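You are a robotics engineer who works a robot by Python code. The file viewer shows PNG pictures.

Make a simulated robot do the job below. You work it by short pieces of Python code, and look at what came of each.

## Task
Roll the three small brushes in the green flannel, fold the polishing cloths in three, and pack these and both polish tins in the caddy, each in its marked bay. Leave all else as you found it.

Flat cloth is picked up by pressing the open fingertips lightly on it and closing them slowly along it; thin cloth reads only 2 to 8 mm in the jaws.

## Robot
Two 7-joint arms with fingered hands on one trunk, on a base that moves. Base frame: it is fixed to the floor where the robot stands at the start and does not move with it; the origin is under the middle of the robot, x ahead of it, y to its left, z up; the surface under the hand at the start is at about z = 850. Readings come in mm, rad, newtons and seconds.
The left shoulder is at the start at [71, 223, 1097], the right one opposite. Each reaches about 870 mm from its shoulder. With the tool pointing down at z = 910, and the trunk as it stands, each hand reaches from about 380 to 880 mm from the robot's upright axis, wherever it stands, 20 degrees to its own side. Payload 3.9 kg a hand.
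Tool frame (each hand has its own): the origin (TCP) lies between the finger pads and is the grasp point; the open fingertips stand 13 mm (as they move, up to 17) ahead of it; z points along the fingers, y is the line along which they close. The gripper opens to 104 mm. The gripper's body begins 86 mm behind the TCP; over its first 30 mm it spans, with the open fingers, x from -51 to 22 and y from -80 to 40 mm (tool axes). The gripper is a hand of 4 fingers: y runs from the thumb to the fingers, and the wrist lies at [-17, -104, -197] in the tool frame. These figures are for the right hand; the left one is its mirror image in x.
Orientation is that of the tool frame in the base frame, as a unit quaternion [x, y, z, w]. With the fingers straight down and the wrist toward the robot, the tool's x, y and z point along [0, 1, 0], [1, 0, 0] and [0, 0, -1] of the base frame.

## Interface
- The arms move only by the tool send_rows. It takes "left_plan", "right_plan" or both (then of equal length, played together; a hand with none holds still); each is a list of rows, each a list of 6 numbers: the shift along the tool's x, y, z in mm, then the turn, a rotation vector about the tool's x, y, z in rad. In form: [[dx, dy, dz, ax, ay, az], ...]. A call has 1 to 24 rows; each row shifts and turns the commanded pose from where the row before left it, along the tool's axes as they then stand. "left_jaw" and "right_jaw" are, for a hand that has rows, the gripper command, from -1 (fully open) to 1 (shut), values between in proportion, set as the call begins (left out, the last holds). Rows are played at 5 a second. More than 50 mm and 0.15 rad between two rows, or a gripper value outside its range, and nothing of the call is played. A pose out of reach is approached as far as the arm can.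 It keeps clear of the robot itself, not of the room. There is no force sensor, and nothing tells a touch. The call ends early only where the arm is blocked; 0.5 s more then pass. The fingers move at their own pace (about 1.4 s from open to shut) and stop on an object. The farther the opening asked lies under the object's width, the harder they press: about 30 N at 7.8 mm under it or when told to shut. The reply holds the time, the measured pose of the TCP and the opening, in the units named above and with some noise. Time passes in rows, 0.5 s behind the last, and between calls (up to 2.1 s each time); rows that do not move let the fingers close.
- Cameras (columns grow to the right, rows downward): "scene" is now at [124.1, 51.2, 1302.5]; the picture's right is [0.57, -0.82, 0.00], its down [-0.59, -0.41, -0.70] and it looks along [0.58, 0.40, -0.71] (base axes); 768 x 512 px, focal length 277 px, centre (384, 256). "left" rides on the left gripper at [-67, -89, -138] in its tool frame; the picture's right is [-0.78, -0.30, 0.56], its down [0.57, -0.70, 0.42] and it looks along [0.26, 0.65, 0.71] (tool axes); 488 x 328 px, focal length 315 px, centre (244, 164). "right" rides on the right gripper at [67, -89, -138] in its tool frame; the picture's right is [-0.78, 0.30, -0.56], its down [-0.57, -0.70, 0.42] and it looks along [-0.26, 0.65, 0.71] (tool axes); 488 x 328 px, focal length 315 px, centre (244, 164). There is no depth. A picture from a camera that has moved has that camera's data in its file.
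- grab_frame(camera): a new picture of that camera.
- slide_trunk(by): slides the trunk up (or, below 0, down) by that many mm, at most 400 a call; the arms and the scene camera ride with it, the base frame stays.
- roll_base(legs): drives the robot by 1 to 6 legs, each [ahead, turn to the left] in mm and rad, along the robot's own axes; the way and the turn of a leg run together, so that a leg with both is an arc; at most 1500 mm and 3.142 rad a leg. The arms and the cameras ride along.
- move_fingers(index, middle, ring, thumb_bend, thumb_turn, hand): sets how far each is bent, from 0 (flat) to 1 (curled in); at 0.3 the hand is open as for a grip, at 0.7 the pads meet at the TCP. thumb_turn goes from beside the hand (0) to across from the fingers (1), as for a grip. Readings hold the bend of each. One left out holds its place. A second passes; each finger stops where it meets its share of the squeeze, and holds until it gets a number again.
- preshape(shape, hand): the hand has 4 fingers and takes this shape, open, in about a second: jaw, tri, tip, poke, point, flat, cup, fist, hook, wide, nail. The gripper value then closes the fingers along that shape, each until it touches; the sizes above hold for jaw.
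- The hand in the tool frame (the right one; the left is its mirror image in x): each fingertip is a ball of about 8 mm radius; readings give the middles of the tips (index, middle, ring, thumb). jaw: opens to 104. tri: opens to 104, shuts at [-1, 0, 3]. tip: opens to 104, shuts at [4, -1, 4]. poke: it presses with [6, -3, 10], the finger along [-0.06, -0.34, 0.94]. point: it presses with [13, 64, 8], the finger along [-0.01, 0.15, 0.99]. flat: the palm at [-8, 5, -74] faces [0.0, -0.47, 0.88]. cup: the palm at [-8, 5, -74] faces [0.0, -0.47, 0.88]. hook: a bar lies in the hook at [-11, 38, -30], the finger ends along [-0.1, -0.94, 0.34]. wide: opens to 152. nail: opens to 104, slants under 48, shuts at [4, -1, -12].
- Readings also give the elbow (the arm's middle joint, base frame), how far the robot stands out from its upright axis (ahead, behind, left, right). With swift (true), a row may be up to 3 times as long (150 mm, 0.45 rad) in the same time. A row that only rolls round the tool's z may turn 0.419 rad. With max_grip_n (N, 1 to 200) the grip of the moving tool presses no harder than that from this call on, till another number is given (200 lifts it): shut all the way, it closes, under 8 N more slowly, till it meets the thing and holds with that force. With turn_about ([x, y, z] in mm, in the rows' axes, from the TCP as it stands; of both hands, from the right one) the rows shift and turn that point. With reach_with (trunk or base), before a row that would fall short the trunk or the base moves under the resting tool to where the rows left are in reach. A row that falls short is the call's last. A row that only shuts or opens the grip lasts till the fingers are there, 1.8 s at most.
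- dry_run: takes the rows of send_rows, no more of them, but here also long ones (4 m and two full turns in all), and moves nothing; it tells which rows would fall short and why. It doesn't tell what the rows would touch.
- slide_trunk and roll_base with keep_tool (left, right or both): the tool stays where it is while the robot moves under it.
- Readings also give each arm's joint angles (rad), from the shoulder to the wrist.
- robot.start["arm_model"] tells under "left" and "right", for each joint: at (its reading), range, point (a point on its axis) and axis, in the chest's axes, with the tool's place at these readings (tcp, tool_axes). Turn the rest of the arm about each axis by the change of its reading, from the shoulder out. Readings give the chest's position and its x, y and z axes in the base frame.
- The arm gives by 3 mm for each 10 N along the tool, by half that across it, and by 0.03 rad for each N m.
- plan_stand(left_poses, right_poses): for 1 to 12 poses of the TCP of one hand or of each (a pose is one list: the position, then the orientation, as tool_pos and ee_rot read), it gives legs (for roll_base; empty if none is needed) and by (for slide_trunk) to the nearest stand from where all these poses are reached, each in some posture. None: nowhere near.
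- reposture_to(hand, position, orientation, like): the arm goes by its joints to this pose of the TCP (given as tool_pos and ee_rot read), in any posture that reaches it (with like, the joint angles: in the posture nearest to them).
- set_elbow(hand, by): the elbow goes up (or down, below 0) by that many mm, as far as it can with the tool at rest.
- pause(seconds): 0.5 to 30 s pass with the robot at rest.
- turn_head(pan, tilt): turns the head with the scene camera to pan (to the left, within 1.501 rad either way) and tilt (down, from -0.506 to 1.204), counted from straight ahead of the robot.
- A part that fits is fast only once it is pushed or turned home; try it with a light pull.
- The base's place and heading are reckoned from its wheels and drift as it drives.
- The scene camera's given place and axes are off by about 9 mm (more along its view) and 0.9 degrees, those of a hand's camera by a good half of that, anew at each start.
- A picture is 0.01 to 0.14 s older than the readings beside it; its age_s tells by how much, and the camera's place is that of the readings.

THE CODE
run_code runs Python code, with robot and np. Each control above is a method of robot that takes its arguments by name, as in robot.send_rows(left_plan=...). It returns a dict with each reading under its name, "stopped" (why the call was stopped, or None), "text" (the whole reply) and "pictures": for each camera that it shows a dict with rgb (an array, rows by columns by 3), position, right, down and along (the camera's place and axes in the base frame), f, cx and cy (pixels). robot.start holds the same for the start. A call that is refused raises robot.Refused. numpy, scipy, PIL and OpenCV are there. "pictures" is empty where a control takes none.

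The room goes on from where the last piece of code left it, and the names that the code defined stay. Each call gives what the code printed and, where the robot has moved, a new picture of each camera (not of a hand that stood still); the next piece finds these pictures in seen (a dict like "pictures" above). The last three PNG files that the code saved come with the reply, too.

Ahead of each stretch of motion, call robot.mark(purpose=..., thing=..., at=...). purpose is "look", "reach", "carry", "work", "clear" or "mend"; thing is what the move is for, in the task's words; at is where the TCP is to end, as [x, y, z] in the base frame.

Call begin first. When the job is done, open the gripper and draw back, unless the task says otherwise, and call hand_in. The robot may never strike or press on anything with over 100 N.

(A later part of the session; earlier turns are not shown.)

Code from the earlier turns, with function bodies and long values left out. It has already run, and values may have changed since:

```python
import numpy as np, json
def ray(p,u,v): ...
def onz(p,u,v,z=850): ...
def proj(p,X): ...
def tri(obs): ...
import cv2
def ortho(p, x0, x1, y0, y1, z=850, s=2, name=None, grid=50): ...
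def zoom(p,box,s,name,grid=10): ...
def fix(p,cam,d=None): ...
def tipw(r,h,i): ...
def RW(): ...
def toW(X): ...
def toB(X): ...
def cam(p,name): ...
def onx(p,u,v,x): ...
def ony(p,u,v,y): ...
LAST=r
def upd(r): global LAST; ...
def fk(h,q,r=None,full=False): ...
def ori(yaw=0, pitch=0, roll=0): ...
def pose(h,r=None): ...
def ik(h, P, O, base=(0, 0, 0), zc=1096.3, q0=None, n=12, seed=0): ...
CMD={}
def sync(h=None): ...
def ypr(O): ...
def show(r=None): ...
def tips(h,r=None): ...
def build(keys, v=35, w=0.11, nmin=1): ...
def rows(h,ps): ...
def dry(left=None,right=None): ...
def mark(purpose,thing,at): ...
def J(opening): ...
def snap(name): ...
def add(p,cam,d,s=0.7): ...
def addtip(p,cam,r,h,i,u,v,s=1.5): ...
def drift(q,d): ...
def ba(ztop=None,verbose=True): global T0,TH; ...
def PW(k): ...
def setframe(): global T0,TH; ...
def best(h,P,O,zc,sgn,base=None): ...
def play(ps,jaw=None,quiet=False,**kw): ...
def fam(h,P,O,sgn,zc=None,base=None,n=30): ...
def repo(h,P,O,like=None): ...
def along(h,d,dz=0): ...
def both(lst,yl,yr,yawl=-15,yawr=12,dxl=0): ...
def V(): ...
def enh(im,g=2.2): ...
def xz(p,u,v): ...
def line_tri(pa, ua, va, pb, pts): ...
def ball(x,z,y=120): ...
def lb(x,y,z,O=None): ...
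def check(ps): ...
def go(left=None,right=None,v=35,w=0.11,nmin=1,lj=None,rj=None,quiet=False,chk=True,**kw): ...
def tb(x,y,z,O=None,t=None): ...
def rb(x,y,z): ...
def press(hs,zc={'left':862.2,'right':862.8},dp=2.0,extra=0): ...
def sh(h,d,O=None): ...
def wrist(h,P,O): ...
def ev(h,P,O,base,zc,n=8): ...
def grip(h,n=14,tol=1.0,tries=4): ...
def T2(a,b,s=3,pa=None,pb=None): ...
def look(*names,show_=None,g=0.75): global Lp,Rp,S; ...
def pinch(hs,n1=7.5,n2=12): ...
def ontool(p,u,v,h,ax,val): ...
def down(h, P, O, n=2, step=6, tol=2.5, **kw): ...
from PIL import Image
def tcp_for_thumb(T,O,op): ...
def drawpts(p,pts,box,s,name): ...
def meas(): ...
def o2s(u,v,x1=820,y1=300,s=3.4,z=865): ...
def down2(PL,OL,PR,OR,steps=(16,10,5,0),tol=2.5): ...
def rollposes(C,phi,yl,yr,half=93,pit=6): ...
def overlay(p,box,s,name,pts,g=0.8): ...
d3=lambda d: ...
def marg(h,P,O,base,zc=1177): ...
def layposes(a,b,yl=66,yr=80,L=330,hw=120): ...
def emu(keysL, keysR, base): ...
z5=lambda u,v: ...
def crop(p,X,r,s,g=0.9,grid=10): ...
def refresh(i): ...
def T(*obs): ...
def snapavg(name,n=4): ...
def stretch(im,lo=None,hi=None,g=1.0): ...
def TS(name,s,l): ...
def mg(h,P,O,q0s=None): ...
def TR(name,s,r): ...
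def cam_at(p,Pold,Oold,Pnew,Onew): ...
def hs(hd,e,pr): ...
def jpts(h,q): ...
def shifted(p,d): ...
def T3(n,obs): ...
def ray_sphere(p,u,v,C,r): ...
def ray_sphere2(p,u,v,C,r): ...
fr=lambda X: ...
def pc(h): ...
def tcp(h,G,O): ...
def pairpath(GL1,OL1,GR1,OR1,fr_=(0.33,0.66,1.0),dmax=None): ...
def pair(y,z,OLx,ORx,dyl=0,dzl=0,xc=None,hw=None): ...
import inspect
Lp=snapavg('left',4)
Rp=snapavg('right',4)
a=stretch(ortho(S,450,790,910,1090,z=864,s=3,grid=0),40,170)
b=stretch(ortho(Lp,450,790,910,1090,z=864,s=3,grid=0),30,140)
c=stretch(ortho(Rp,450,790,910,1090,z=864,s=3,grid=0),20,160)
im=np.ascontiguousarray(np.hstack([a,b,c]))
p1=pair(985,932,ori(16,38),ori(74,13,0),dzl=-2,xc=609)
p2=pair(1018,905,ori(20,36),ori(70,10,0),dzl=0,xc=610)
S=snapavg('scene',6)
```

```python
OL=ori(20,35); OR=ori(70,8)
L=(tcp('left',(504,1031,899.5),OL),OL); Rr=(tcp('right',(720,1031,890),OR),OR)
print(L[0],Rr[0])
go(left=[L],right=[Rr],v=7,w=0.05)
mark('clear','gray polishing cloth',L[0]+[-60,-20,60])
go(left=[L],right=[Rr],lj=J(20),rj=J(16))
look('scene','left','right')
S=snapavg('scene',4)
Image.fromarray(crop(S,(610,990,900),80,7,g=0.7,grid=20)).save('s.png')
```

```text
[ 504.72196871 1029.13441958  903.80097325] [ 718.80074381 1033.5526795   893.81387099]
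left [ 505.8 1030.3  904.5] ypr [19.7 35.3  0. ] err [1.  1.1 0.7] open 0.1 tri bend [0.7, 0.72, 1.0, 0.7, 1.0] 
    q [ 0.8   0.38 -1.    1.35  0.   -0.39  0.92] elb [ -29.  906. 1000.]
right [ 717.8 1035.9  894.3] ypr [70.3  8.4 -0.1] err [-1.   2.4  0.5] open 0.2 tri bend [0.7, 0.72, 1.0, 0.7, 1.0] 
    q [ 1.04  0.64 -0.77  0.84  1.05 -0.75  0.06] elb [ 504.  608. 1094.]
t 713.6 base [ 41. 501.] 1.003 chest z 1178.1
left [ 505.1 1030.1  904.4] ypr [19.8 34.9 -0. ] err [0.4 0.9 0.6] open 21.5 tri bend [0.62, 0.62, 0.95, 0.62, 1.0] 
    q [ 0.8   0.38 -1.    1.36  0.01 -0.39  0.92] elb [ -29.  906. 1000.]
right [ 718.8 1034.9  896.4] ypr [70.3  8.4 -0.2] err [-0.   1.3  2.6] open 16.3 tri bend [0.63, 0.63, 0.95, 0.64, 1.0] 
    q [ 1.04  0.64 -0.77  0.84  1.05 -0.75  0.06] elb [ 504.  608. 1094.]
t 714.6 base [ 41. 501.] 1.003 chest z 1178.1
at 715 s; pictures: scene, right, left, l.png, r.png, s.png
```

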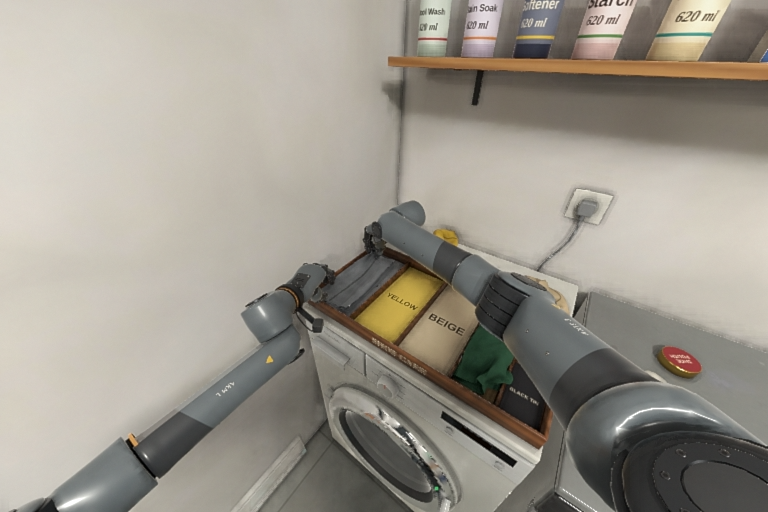

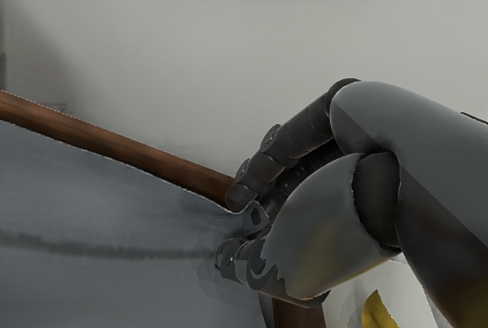

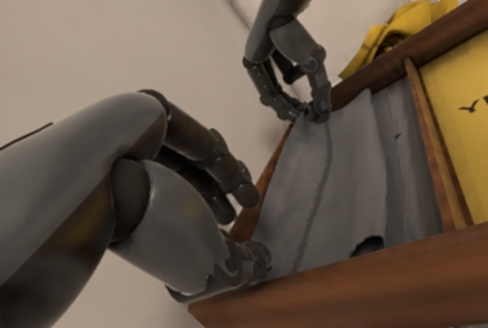

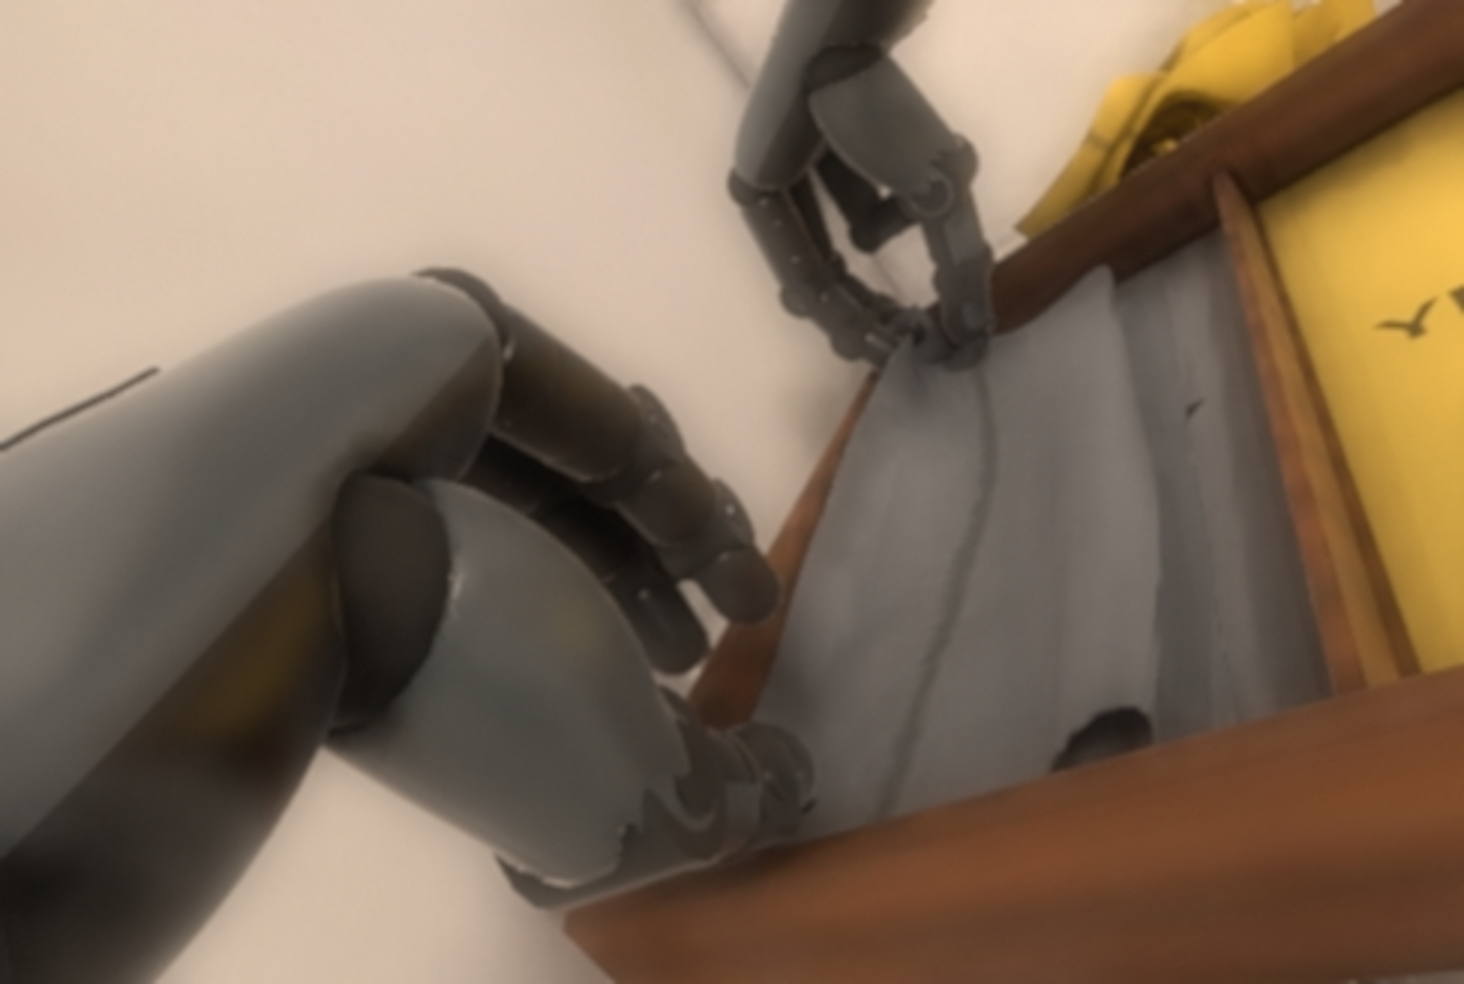

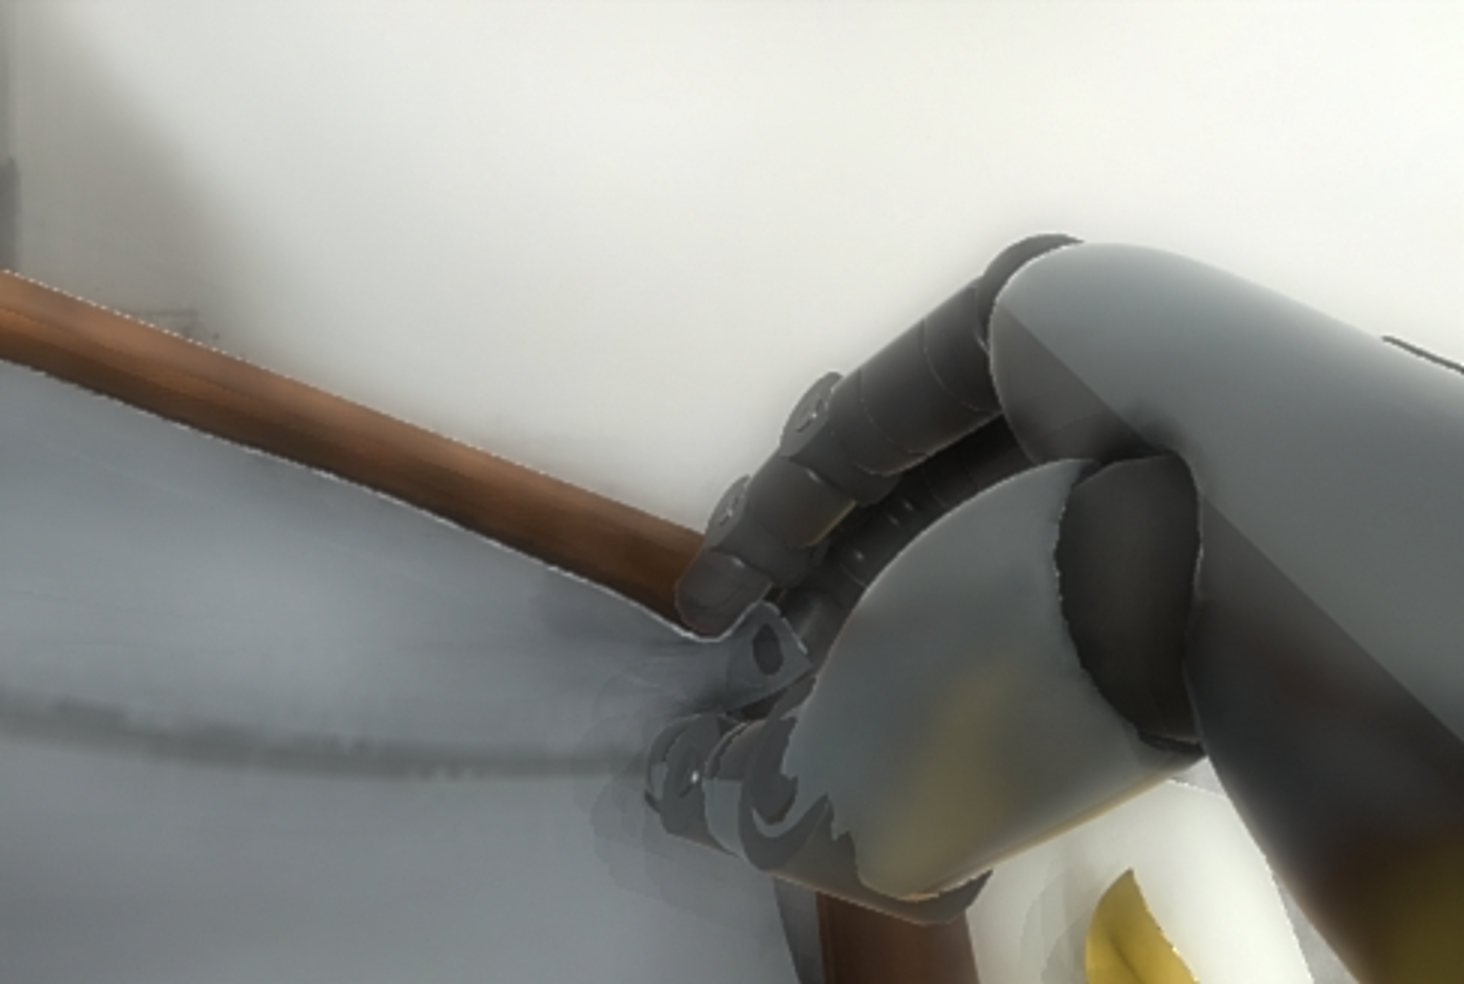

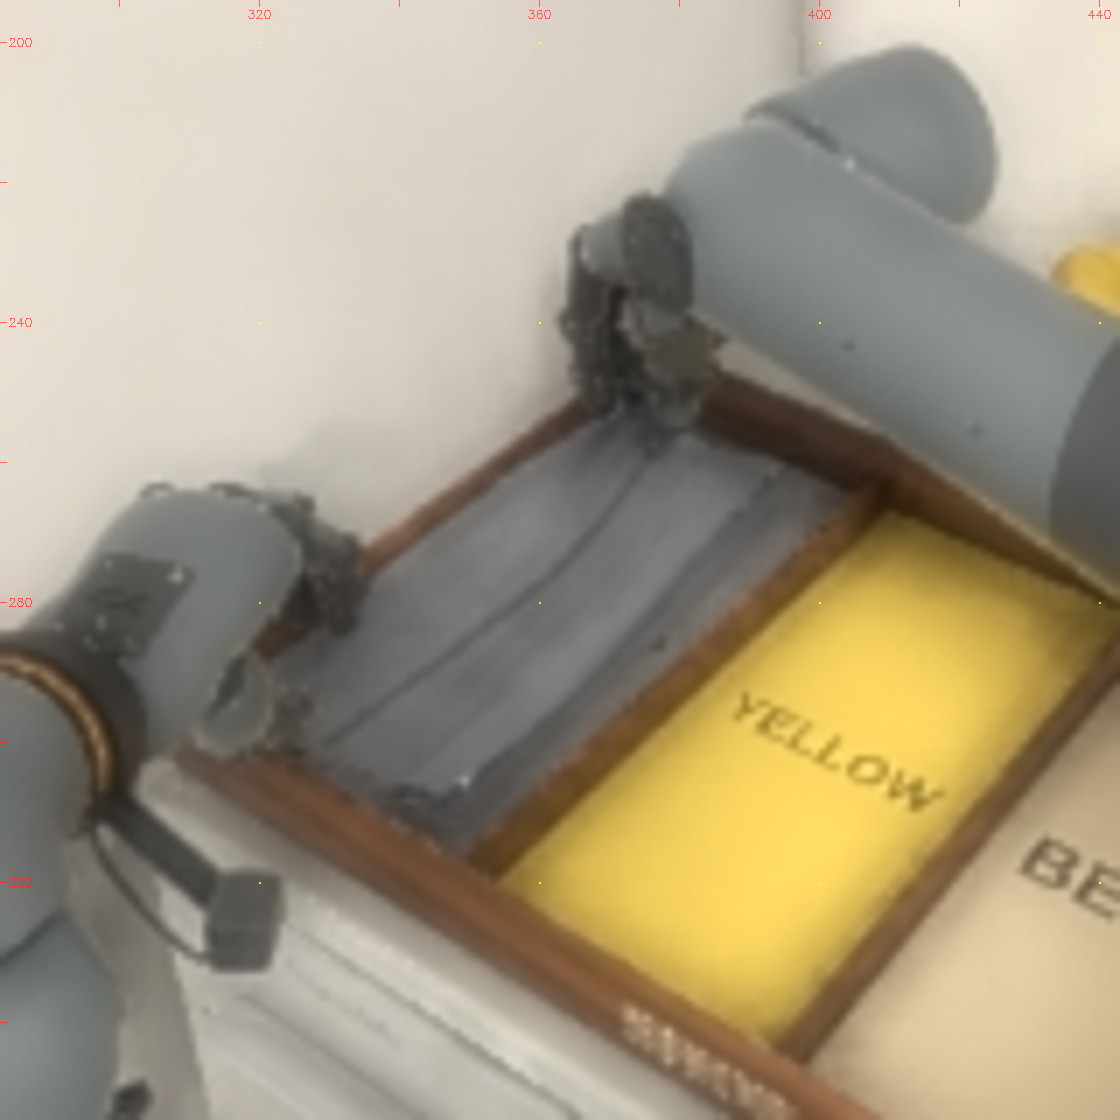

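```python
L2=(L[0]+[-22,-8,36],OL); R2=(Rr[0]+[0,-2,30],OR)
go(left=[L2],right=[R2],v=9,w=0.05,rj=J(34))
look('scene','left','right')
S=snapavg('scene',4)
Image.fromarray(crop(S,(610,990,900),80,7,g=0.7,grid=20)).save('s.png')
```

```text
left [ 481.7 1020.7  940. ] ypr [19.7 35.1  0.1] err [-1.  -0.4  0.2] open 21.2 tri bend [0.62, 0.62, 0.95, 0.62, 1.0] 
    q [ 0.82  0.51 -1.02  1.55  0.06 -0.49  0.95] elb [ -53.  923. 1013.]
right [ 720.  1032.4  924.3] ypr [70.3  8.4 -0.2] err [1.2 0.8 0.5] open 33.4 tri bend [0.57, 0.57, 0.95, 0.58, 1.0] 
    q [ 1.05  0.69 -0.75  0.91  1.04 -0.82  0.1 ] elb [ 509.  599. 1102.]
t 716.4 base [ 41. 501.] 1.003 chest z 1176.8
at 716 s; pictures: scene, right, left, l.png, r.png, s.png
```

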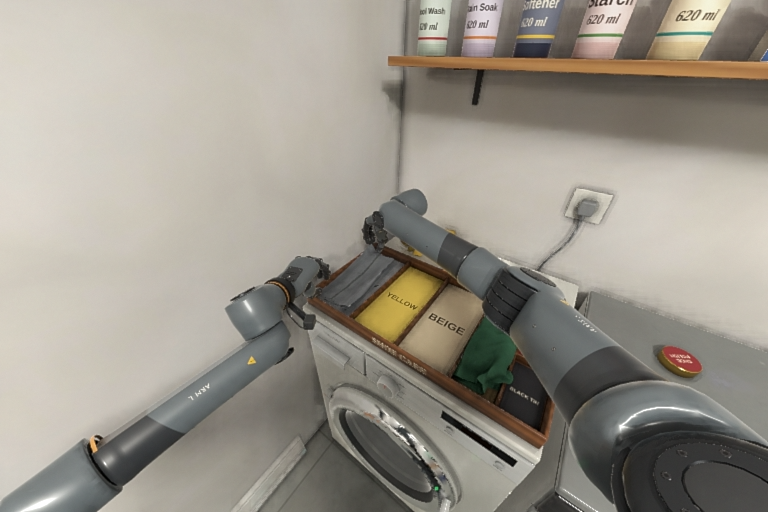

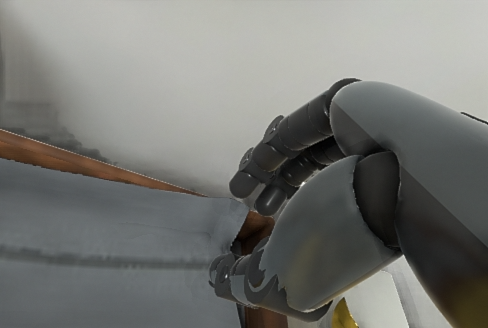

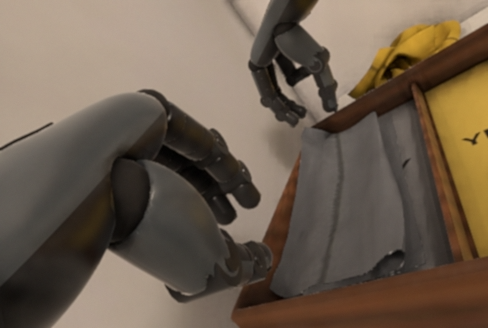

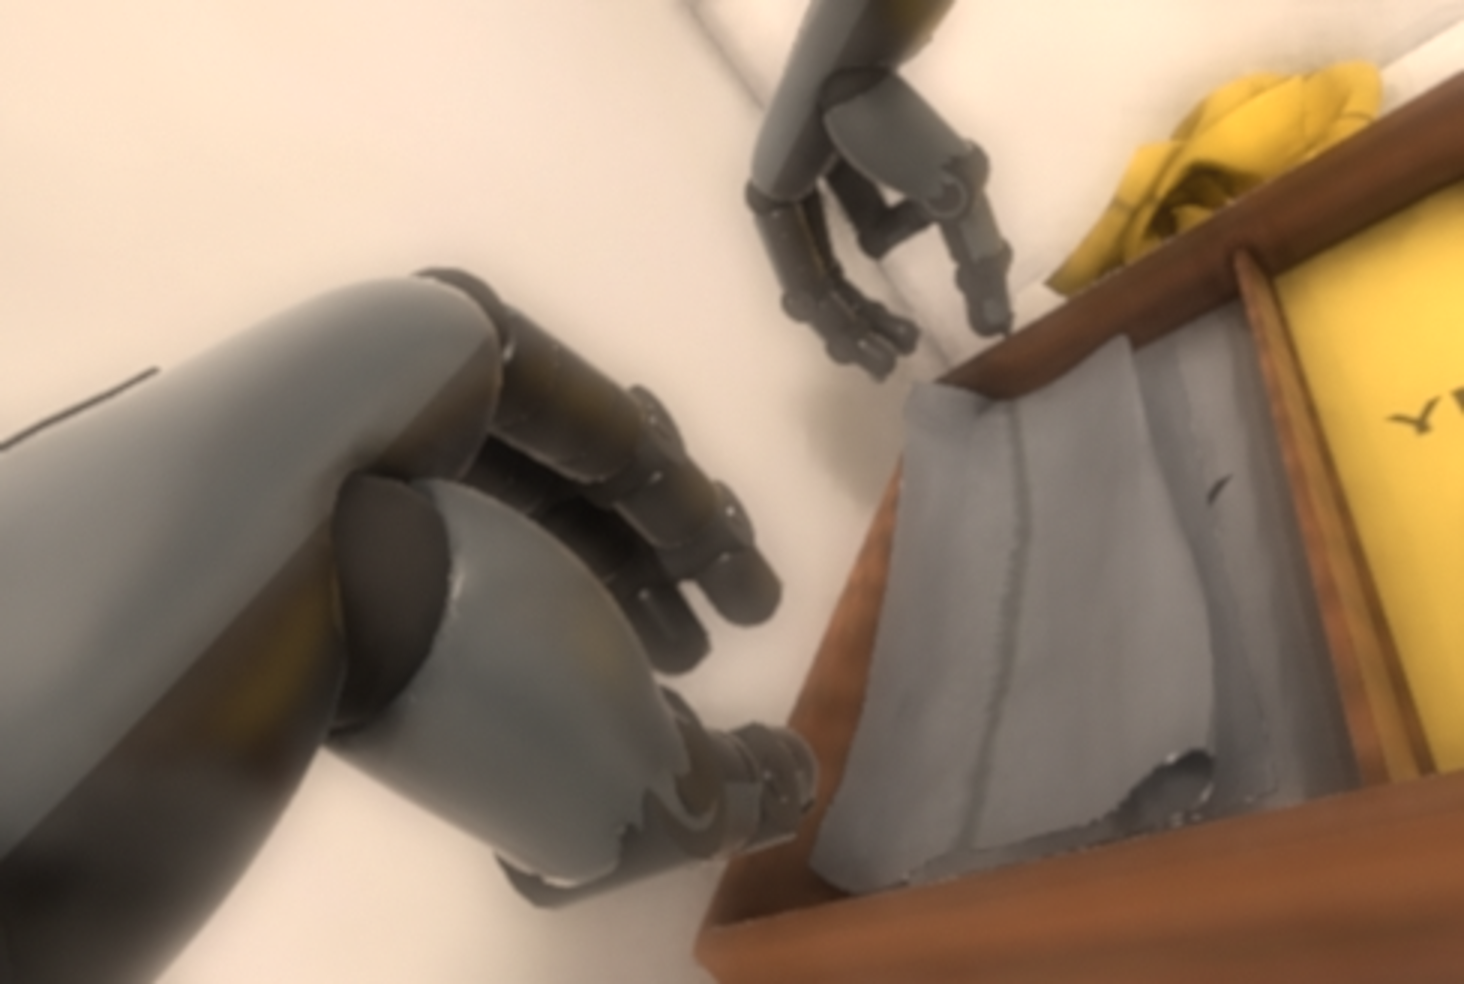

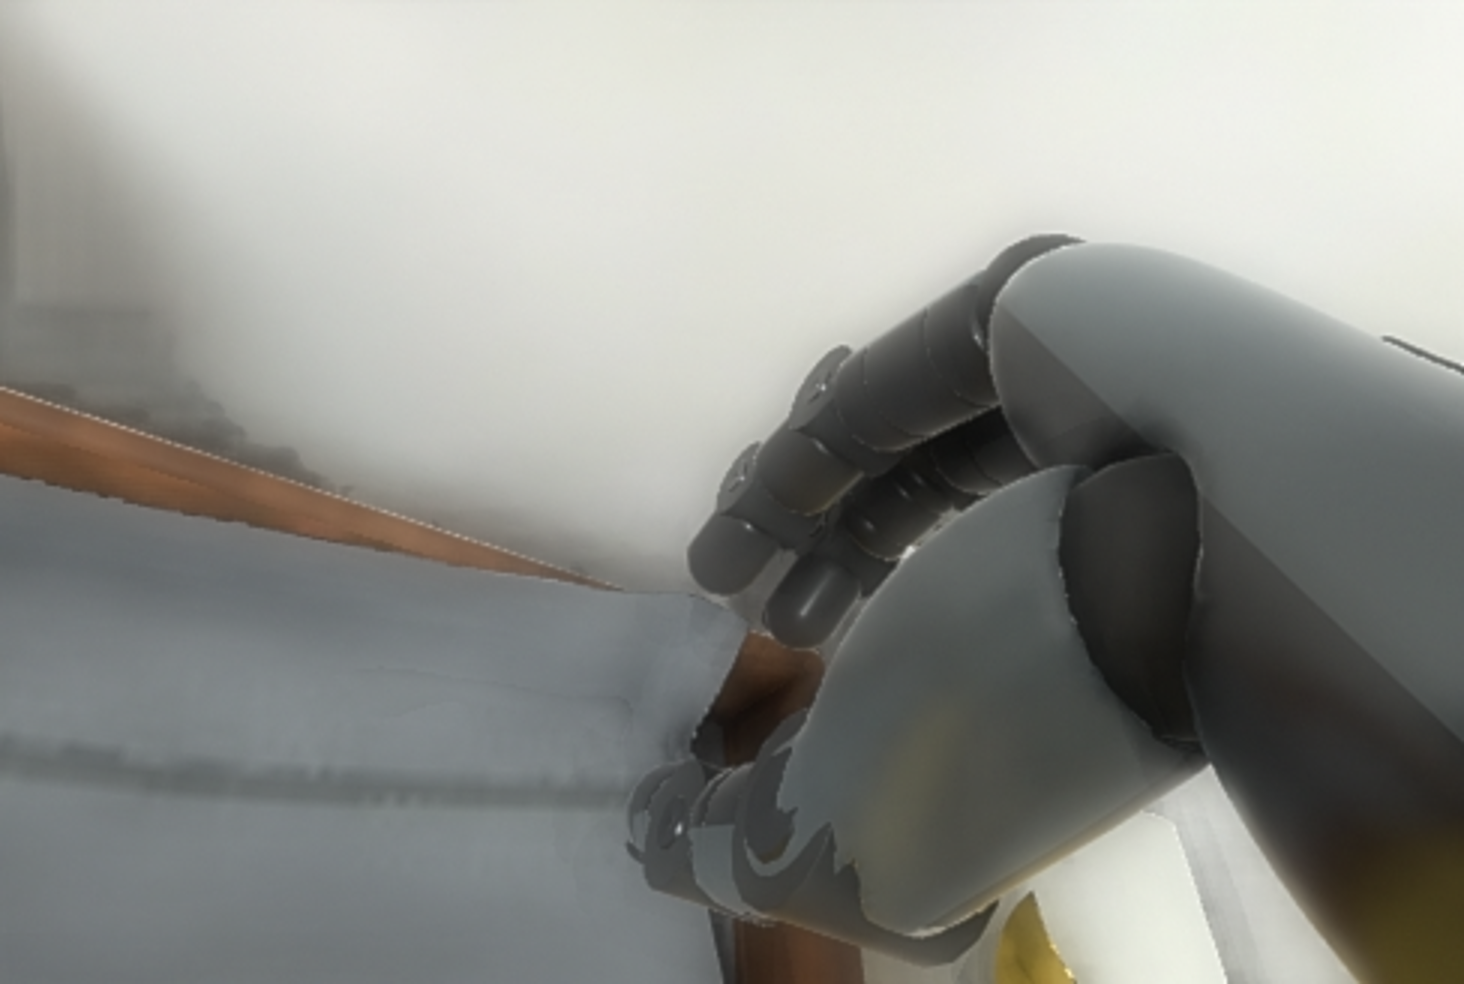

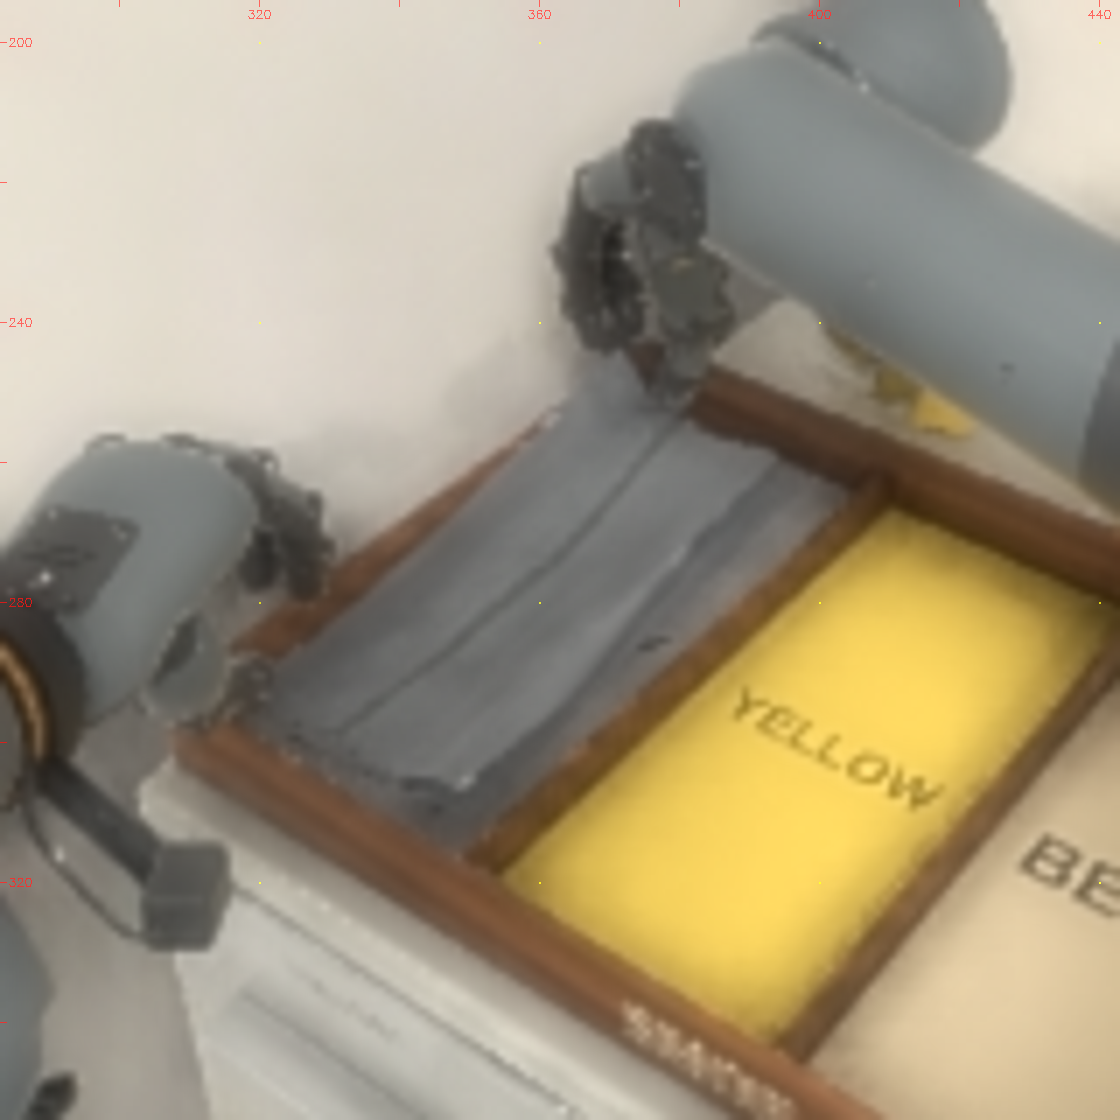

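```python
look('scene','left','right'); S=snapavg('scene',6); Lp=snapavg('left',4); Rp=snapavg('right',4)
def sc(u,v): return (283+u/7,194+v/7)
def l3(u,v): return (u/3,v/3)
TS('stripe near',sc(335,740),l3(962,855))
TS('stripe far',sc(690,420),l3(1012,405))
TS('corner far',sc(608,355),l3(916,383))
TS('fold far',sc(780,458),l3(1122,337))
TS('fold near',sc(462,782),l3(1200,750))
TS('mark',sc(652,645),l3(1218,490))
for q in [(1275,790),(1265,690),(1210,480),(1180,340),(810,865),(860,890),(1200,810)]: print(q,onz(Lp,*l3(*q),862).round(1))
a=stretch(ortho(S,450,790,910,1090,z=866,s=3,grid=0),40,170)
b=stretch(ortho(Lp,450,790,910,1090,z=866,s=3,grid=0),30,140)
c=stretch(ortho(Rp,450,790,910,1090,z=866,s=3,grid=0),20,160)
im=np.ascontiguousarray(np.hstack([a,b,c]))
for k in range(3):
    for y in (950,1000,1050):
        cx=int((1090-y)*3)+k*a.shape[1]
        for r in range(0,im.shape[0],30): cv2.line(im,(cx,r),(cx,r+4),(255,255,0),1)
Image.fromarray(im).save('o.png')
```

```text
stripe near [ 519.4 1037.9  846.4] [[-0.3, -0.3], [1.4, 0.1]]
stripe far [ 769.6 1043.6  859.2] [[-0.4, -0.4], [1.5, 0.0]]
corner far [ 737.7 1064.9  902.5] [[0.4, 0.3], [-1.1, 0.1]]
fold far [762.6 986.2 865.3] [[-0.3, -0.4], [1.2, 0.1]]
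fold near [524.5 973.2 855.7] [[0.1, 0.3], [-1.1, -0.6]]
mark [633.2 963.1 852.8] [[0.1, 0.2], [-0.7, -0.2]]
(1275, 790) [501.2 956.3 862. ]
(1265, 690) [528.6 955.2 862. ]
(1210, 480) [622.8 960.8 862. ]
(1180, 340) [738.  965.3 862. ]
(810, 865) [ 512.7 1075.9  862. ]
(860, 890) [ 500.2 1055.1  862. ]
(1200, 810) [500.6 970.5 862. ]
at 716 s; pictures: l.png, r.png, o.png
```

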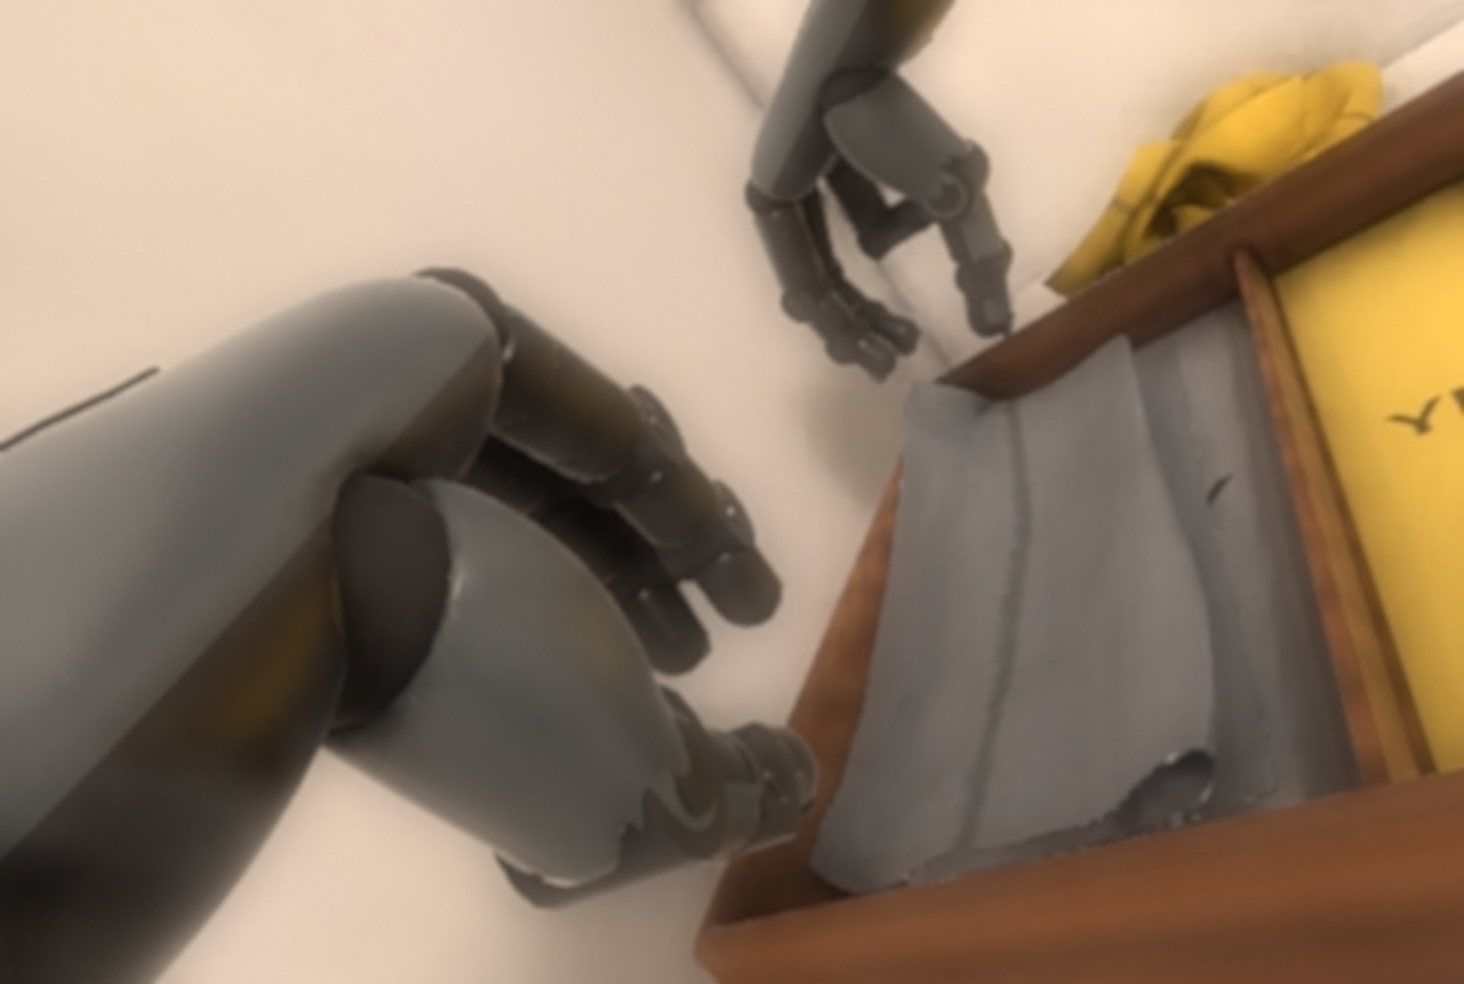

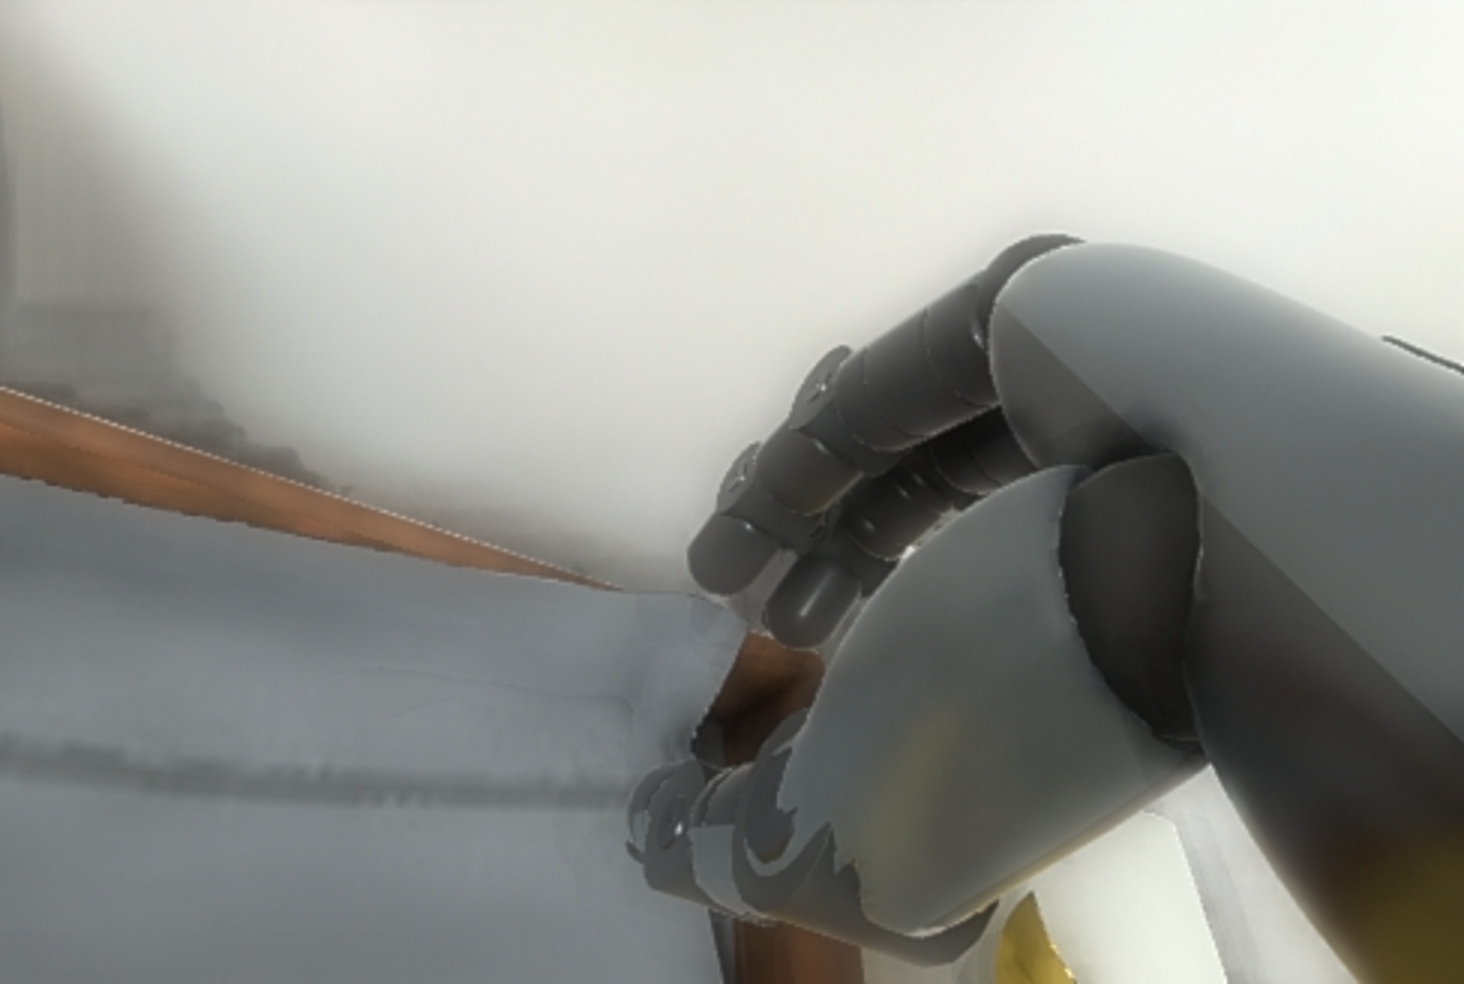

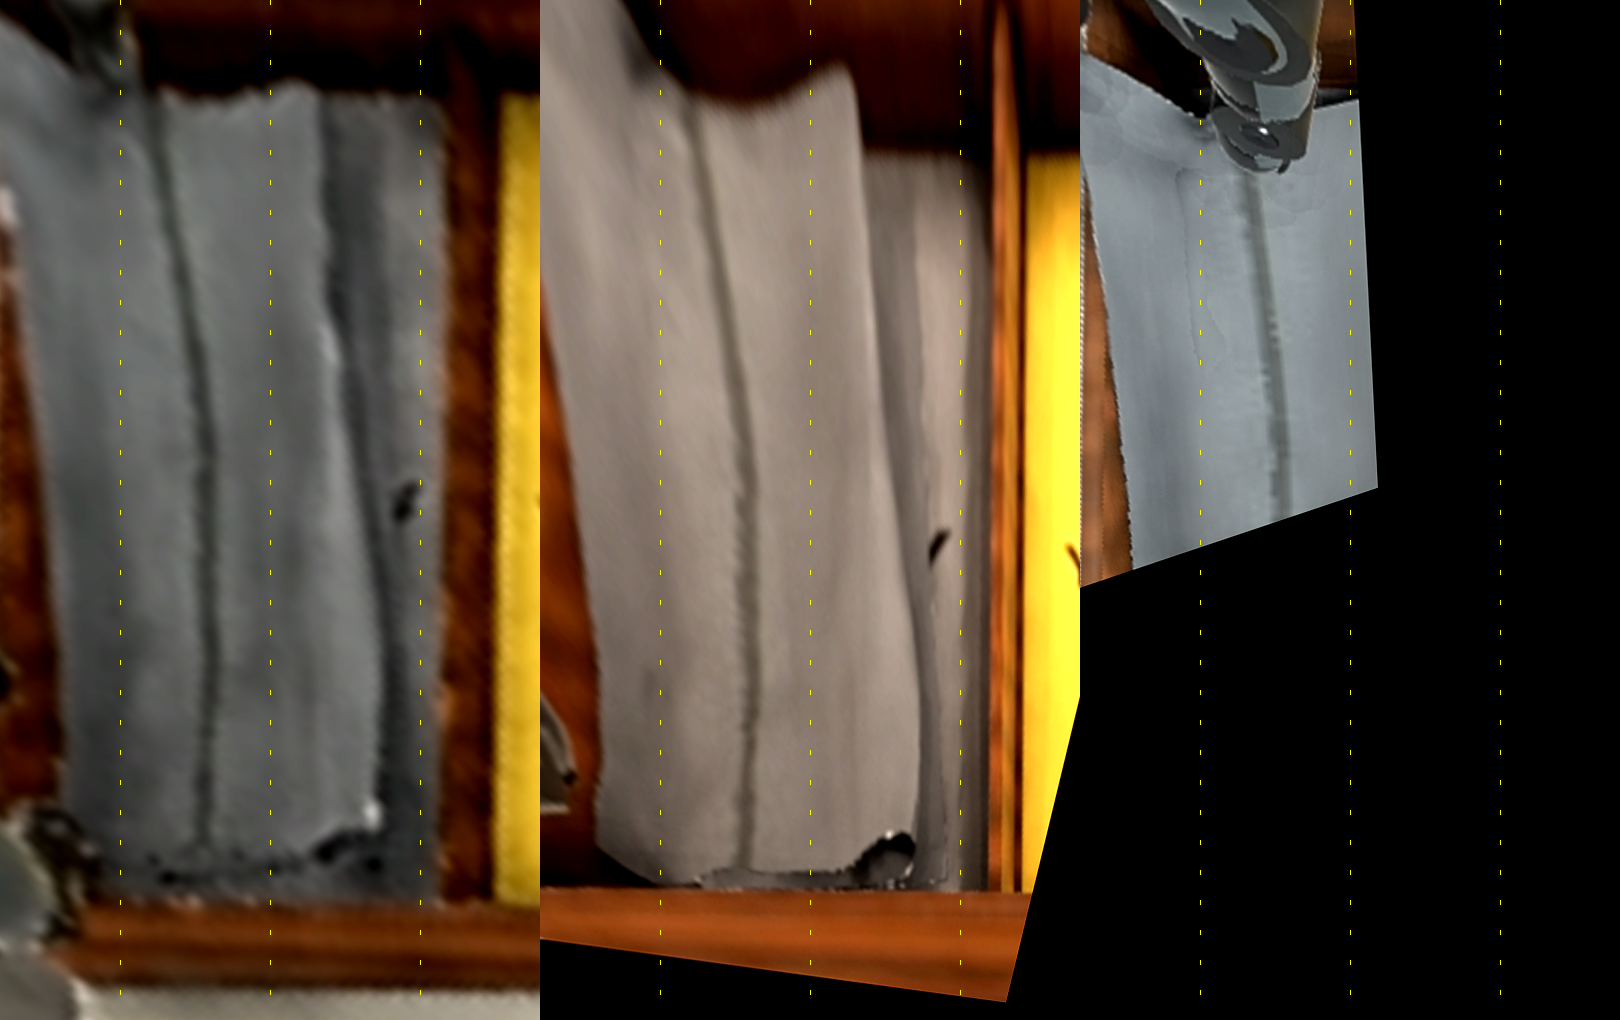

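```python
OL=ori(25,16); OR=ori(70,4)
GL=np.array([528,1024,878.]); GR=np.array([708,1024,878.])
PL=tcp('left',GL,OL); PR=tcp('right',GR,OR); print(PL,PR)
dry(left=[(PL+[0,0,25],OL),(PL,OL),(PL+[0,-18,0],OL)],right=[(PR+[0,0,25],OR),(PR,OR),(PR+[0,-30,0],OR)])
```

```text
[ 530.14889094 1022.79528846  882.05350933] [ 706.89007884 1026.79812548  881.66586536]
every row is in reach
at 716 s; pictures: scene
```

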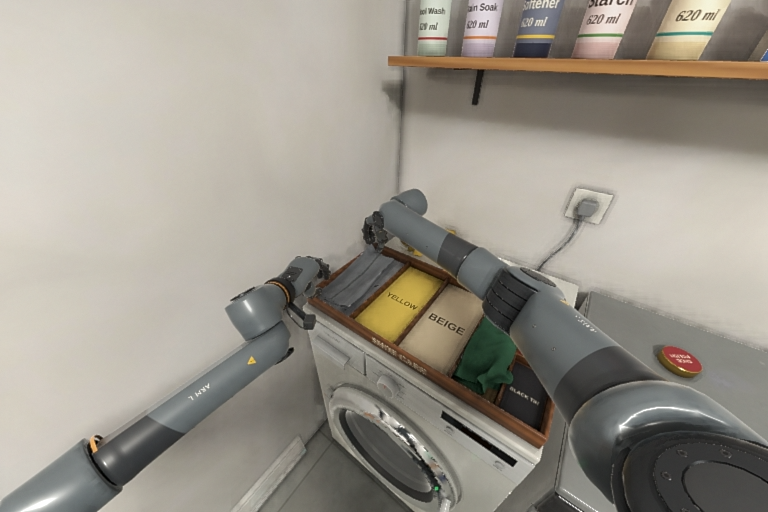

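```python
mark('mend','gray polishing cloth',PR)
go(left=[(PL+[-4,0,32],OL)],right=[(PR+[0,0,36],OR)],v=10,w=0.06,nmin=5,lj=J(3),rj=J(3))
e0={h:pose(h)[0]-CMD[h][0] for h in ('left','right')}
for dz in (14,6,1,-2):
    go(left=[(PL+[0,0,dz],OL)],right=[(PR+[0,0,dz],OR)],v=9,quiet=True)
    e=[(pose(h)[0]-CMD[h][0]) for h in ('left','right')]
    print(dz,np.round(e,1).tolist(),LAST['left_bend'],LAST['right_bend'])
    if max(e[0][2],e[1][2])>2.5: break
look('scene','left','right')
S=snapavg('scene',4)
Image.fromarray(crop(S,(610,990,900),80,7,g=0.7,grid=20)).save('s.png')
```

```text
left [ 525.2 1024.1  913.6] ypr [24.9 16.   0.2] err [-1.   1.4 -0.5] open 1.8 tri bend [0.69, 0.69, 0.95, 0.7, 1.0] 
    q [ 1.13  0.36 -1.19  1.28  0.53 -0.74  0.84] elb [  31.  928. 1077.]
right [ 704.8 1029.7  916.5] ypr [70.2  4.   0.3] err [-2.   2.9 -1.2] open 4.0 tri bend [0.69, 0.69, 0.95, 0.68, 1.0] 
    q [ 1.07  0.67 -0.77  0.9   1.05 -0.89  0.11] elb [ 508.  606. 1107.]
t 718.9 base [ 41. 501.] 1.003 chest z 1177.3
14 [[-0.3, 2.2, 0.5], [-1.7, 2.9, 0.8]] [0.69, 0.69, 0.95, 0.7, 1.0] [0.69, 0.69, 0.95, 0.68, 1.0]
6 [[1.2, 1.8, 0.0], [-1.7, 2.7, -0.2]] [0.69, 0.69, 0.95, 0.7, 1.0] [0.69, 0.69, 0.95, 0.68, 1.0]
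1 [[-1.2, 1.4, -0.9], [0.3, 2.6, -0.4]] [0.69, 0.69, 0.95, 0.7, 1.0] [0.69, 0.69, 0.95, 0.68, 1.0]
-2 [[-0.2, 2.0, -0.3], [0.2, 3.4, 0.5]] [0.69, 0.69, 0.95, 0.7, 1.0] [0.69, 0.69, 0.95, 0.68, 1.0]
at 722 s; pictures: scene, right, left, l.png, r.png, s.png
```

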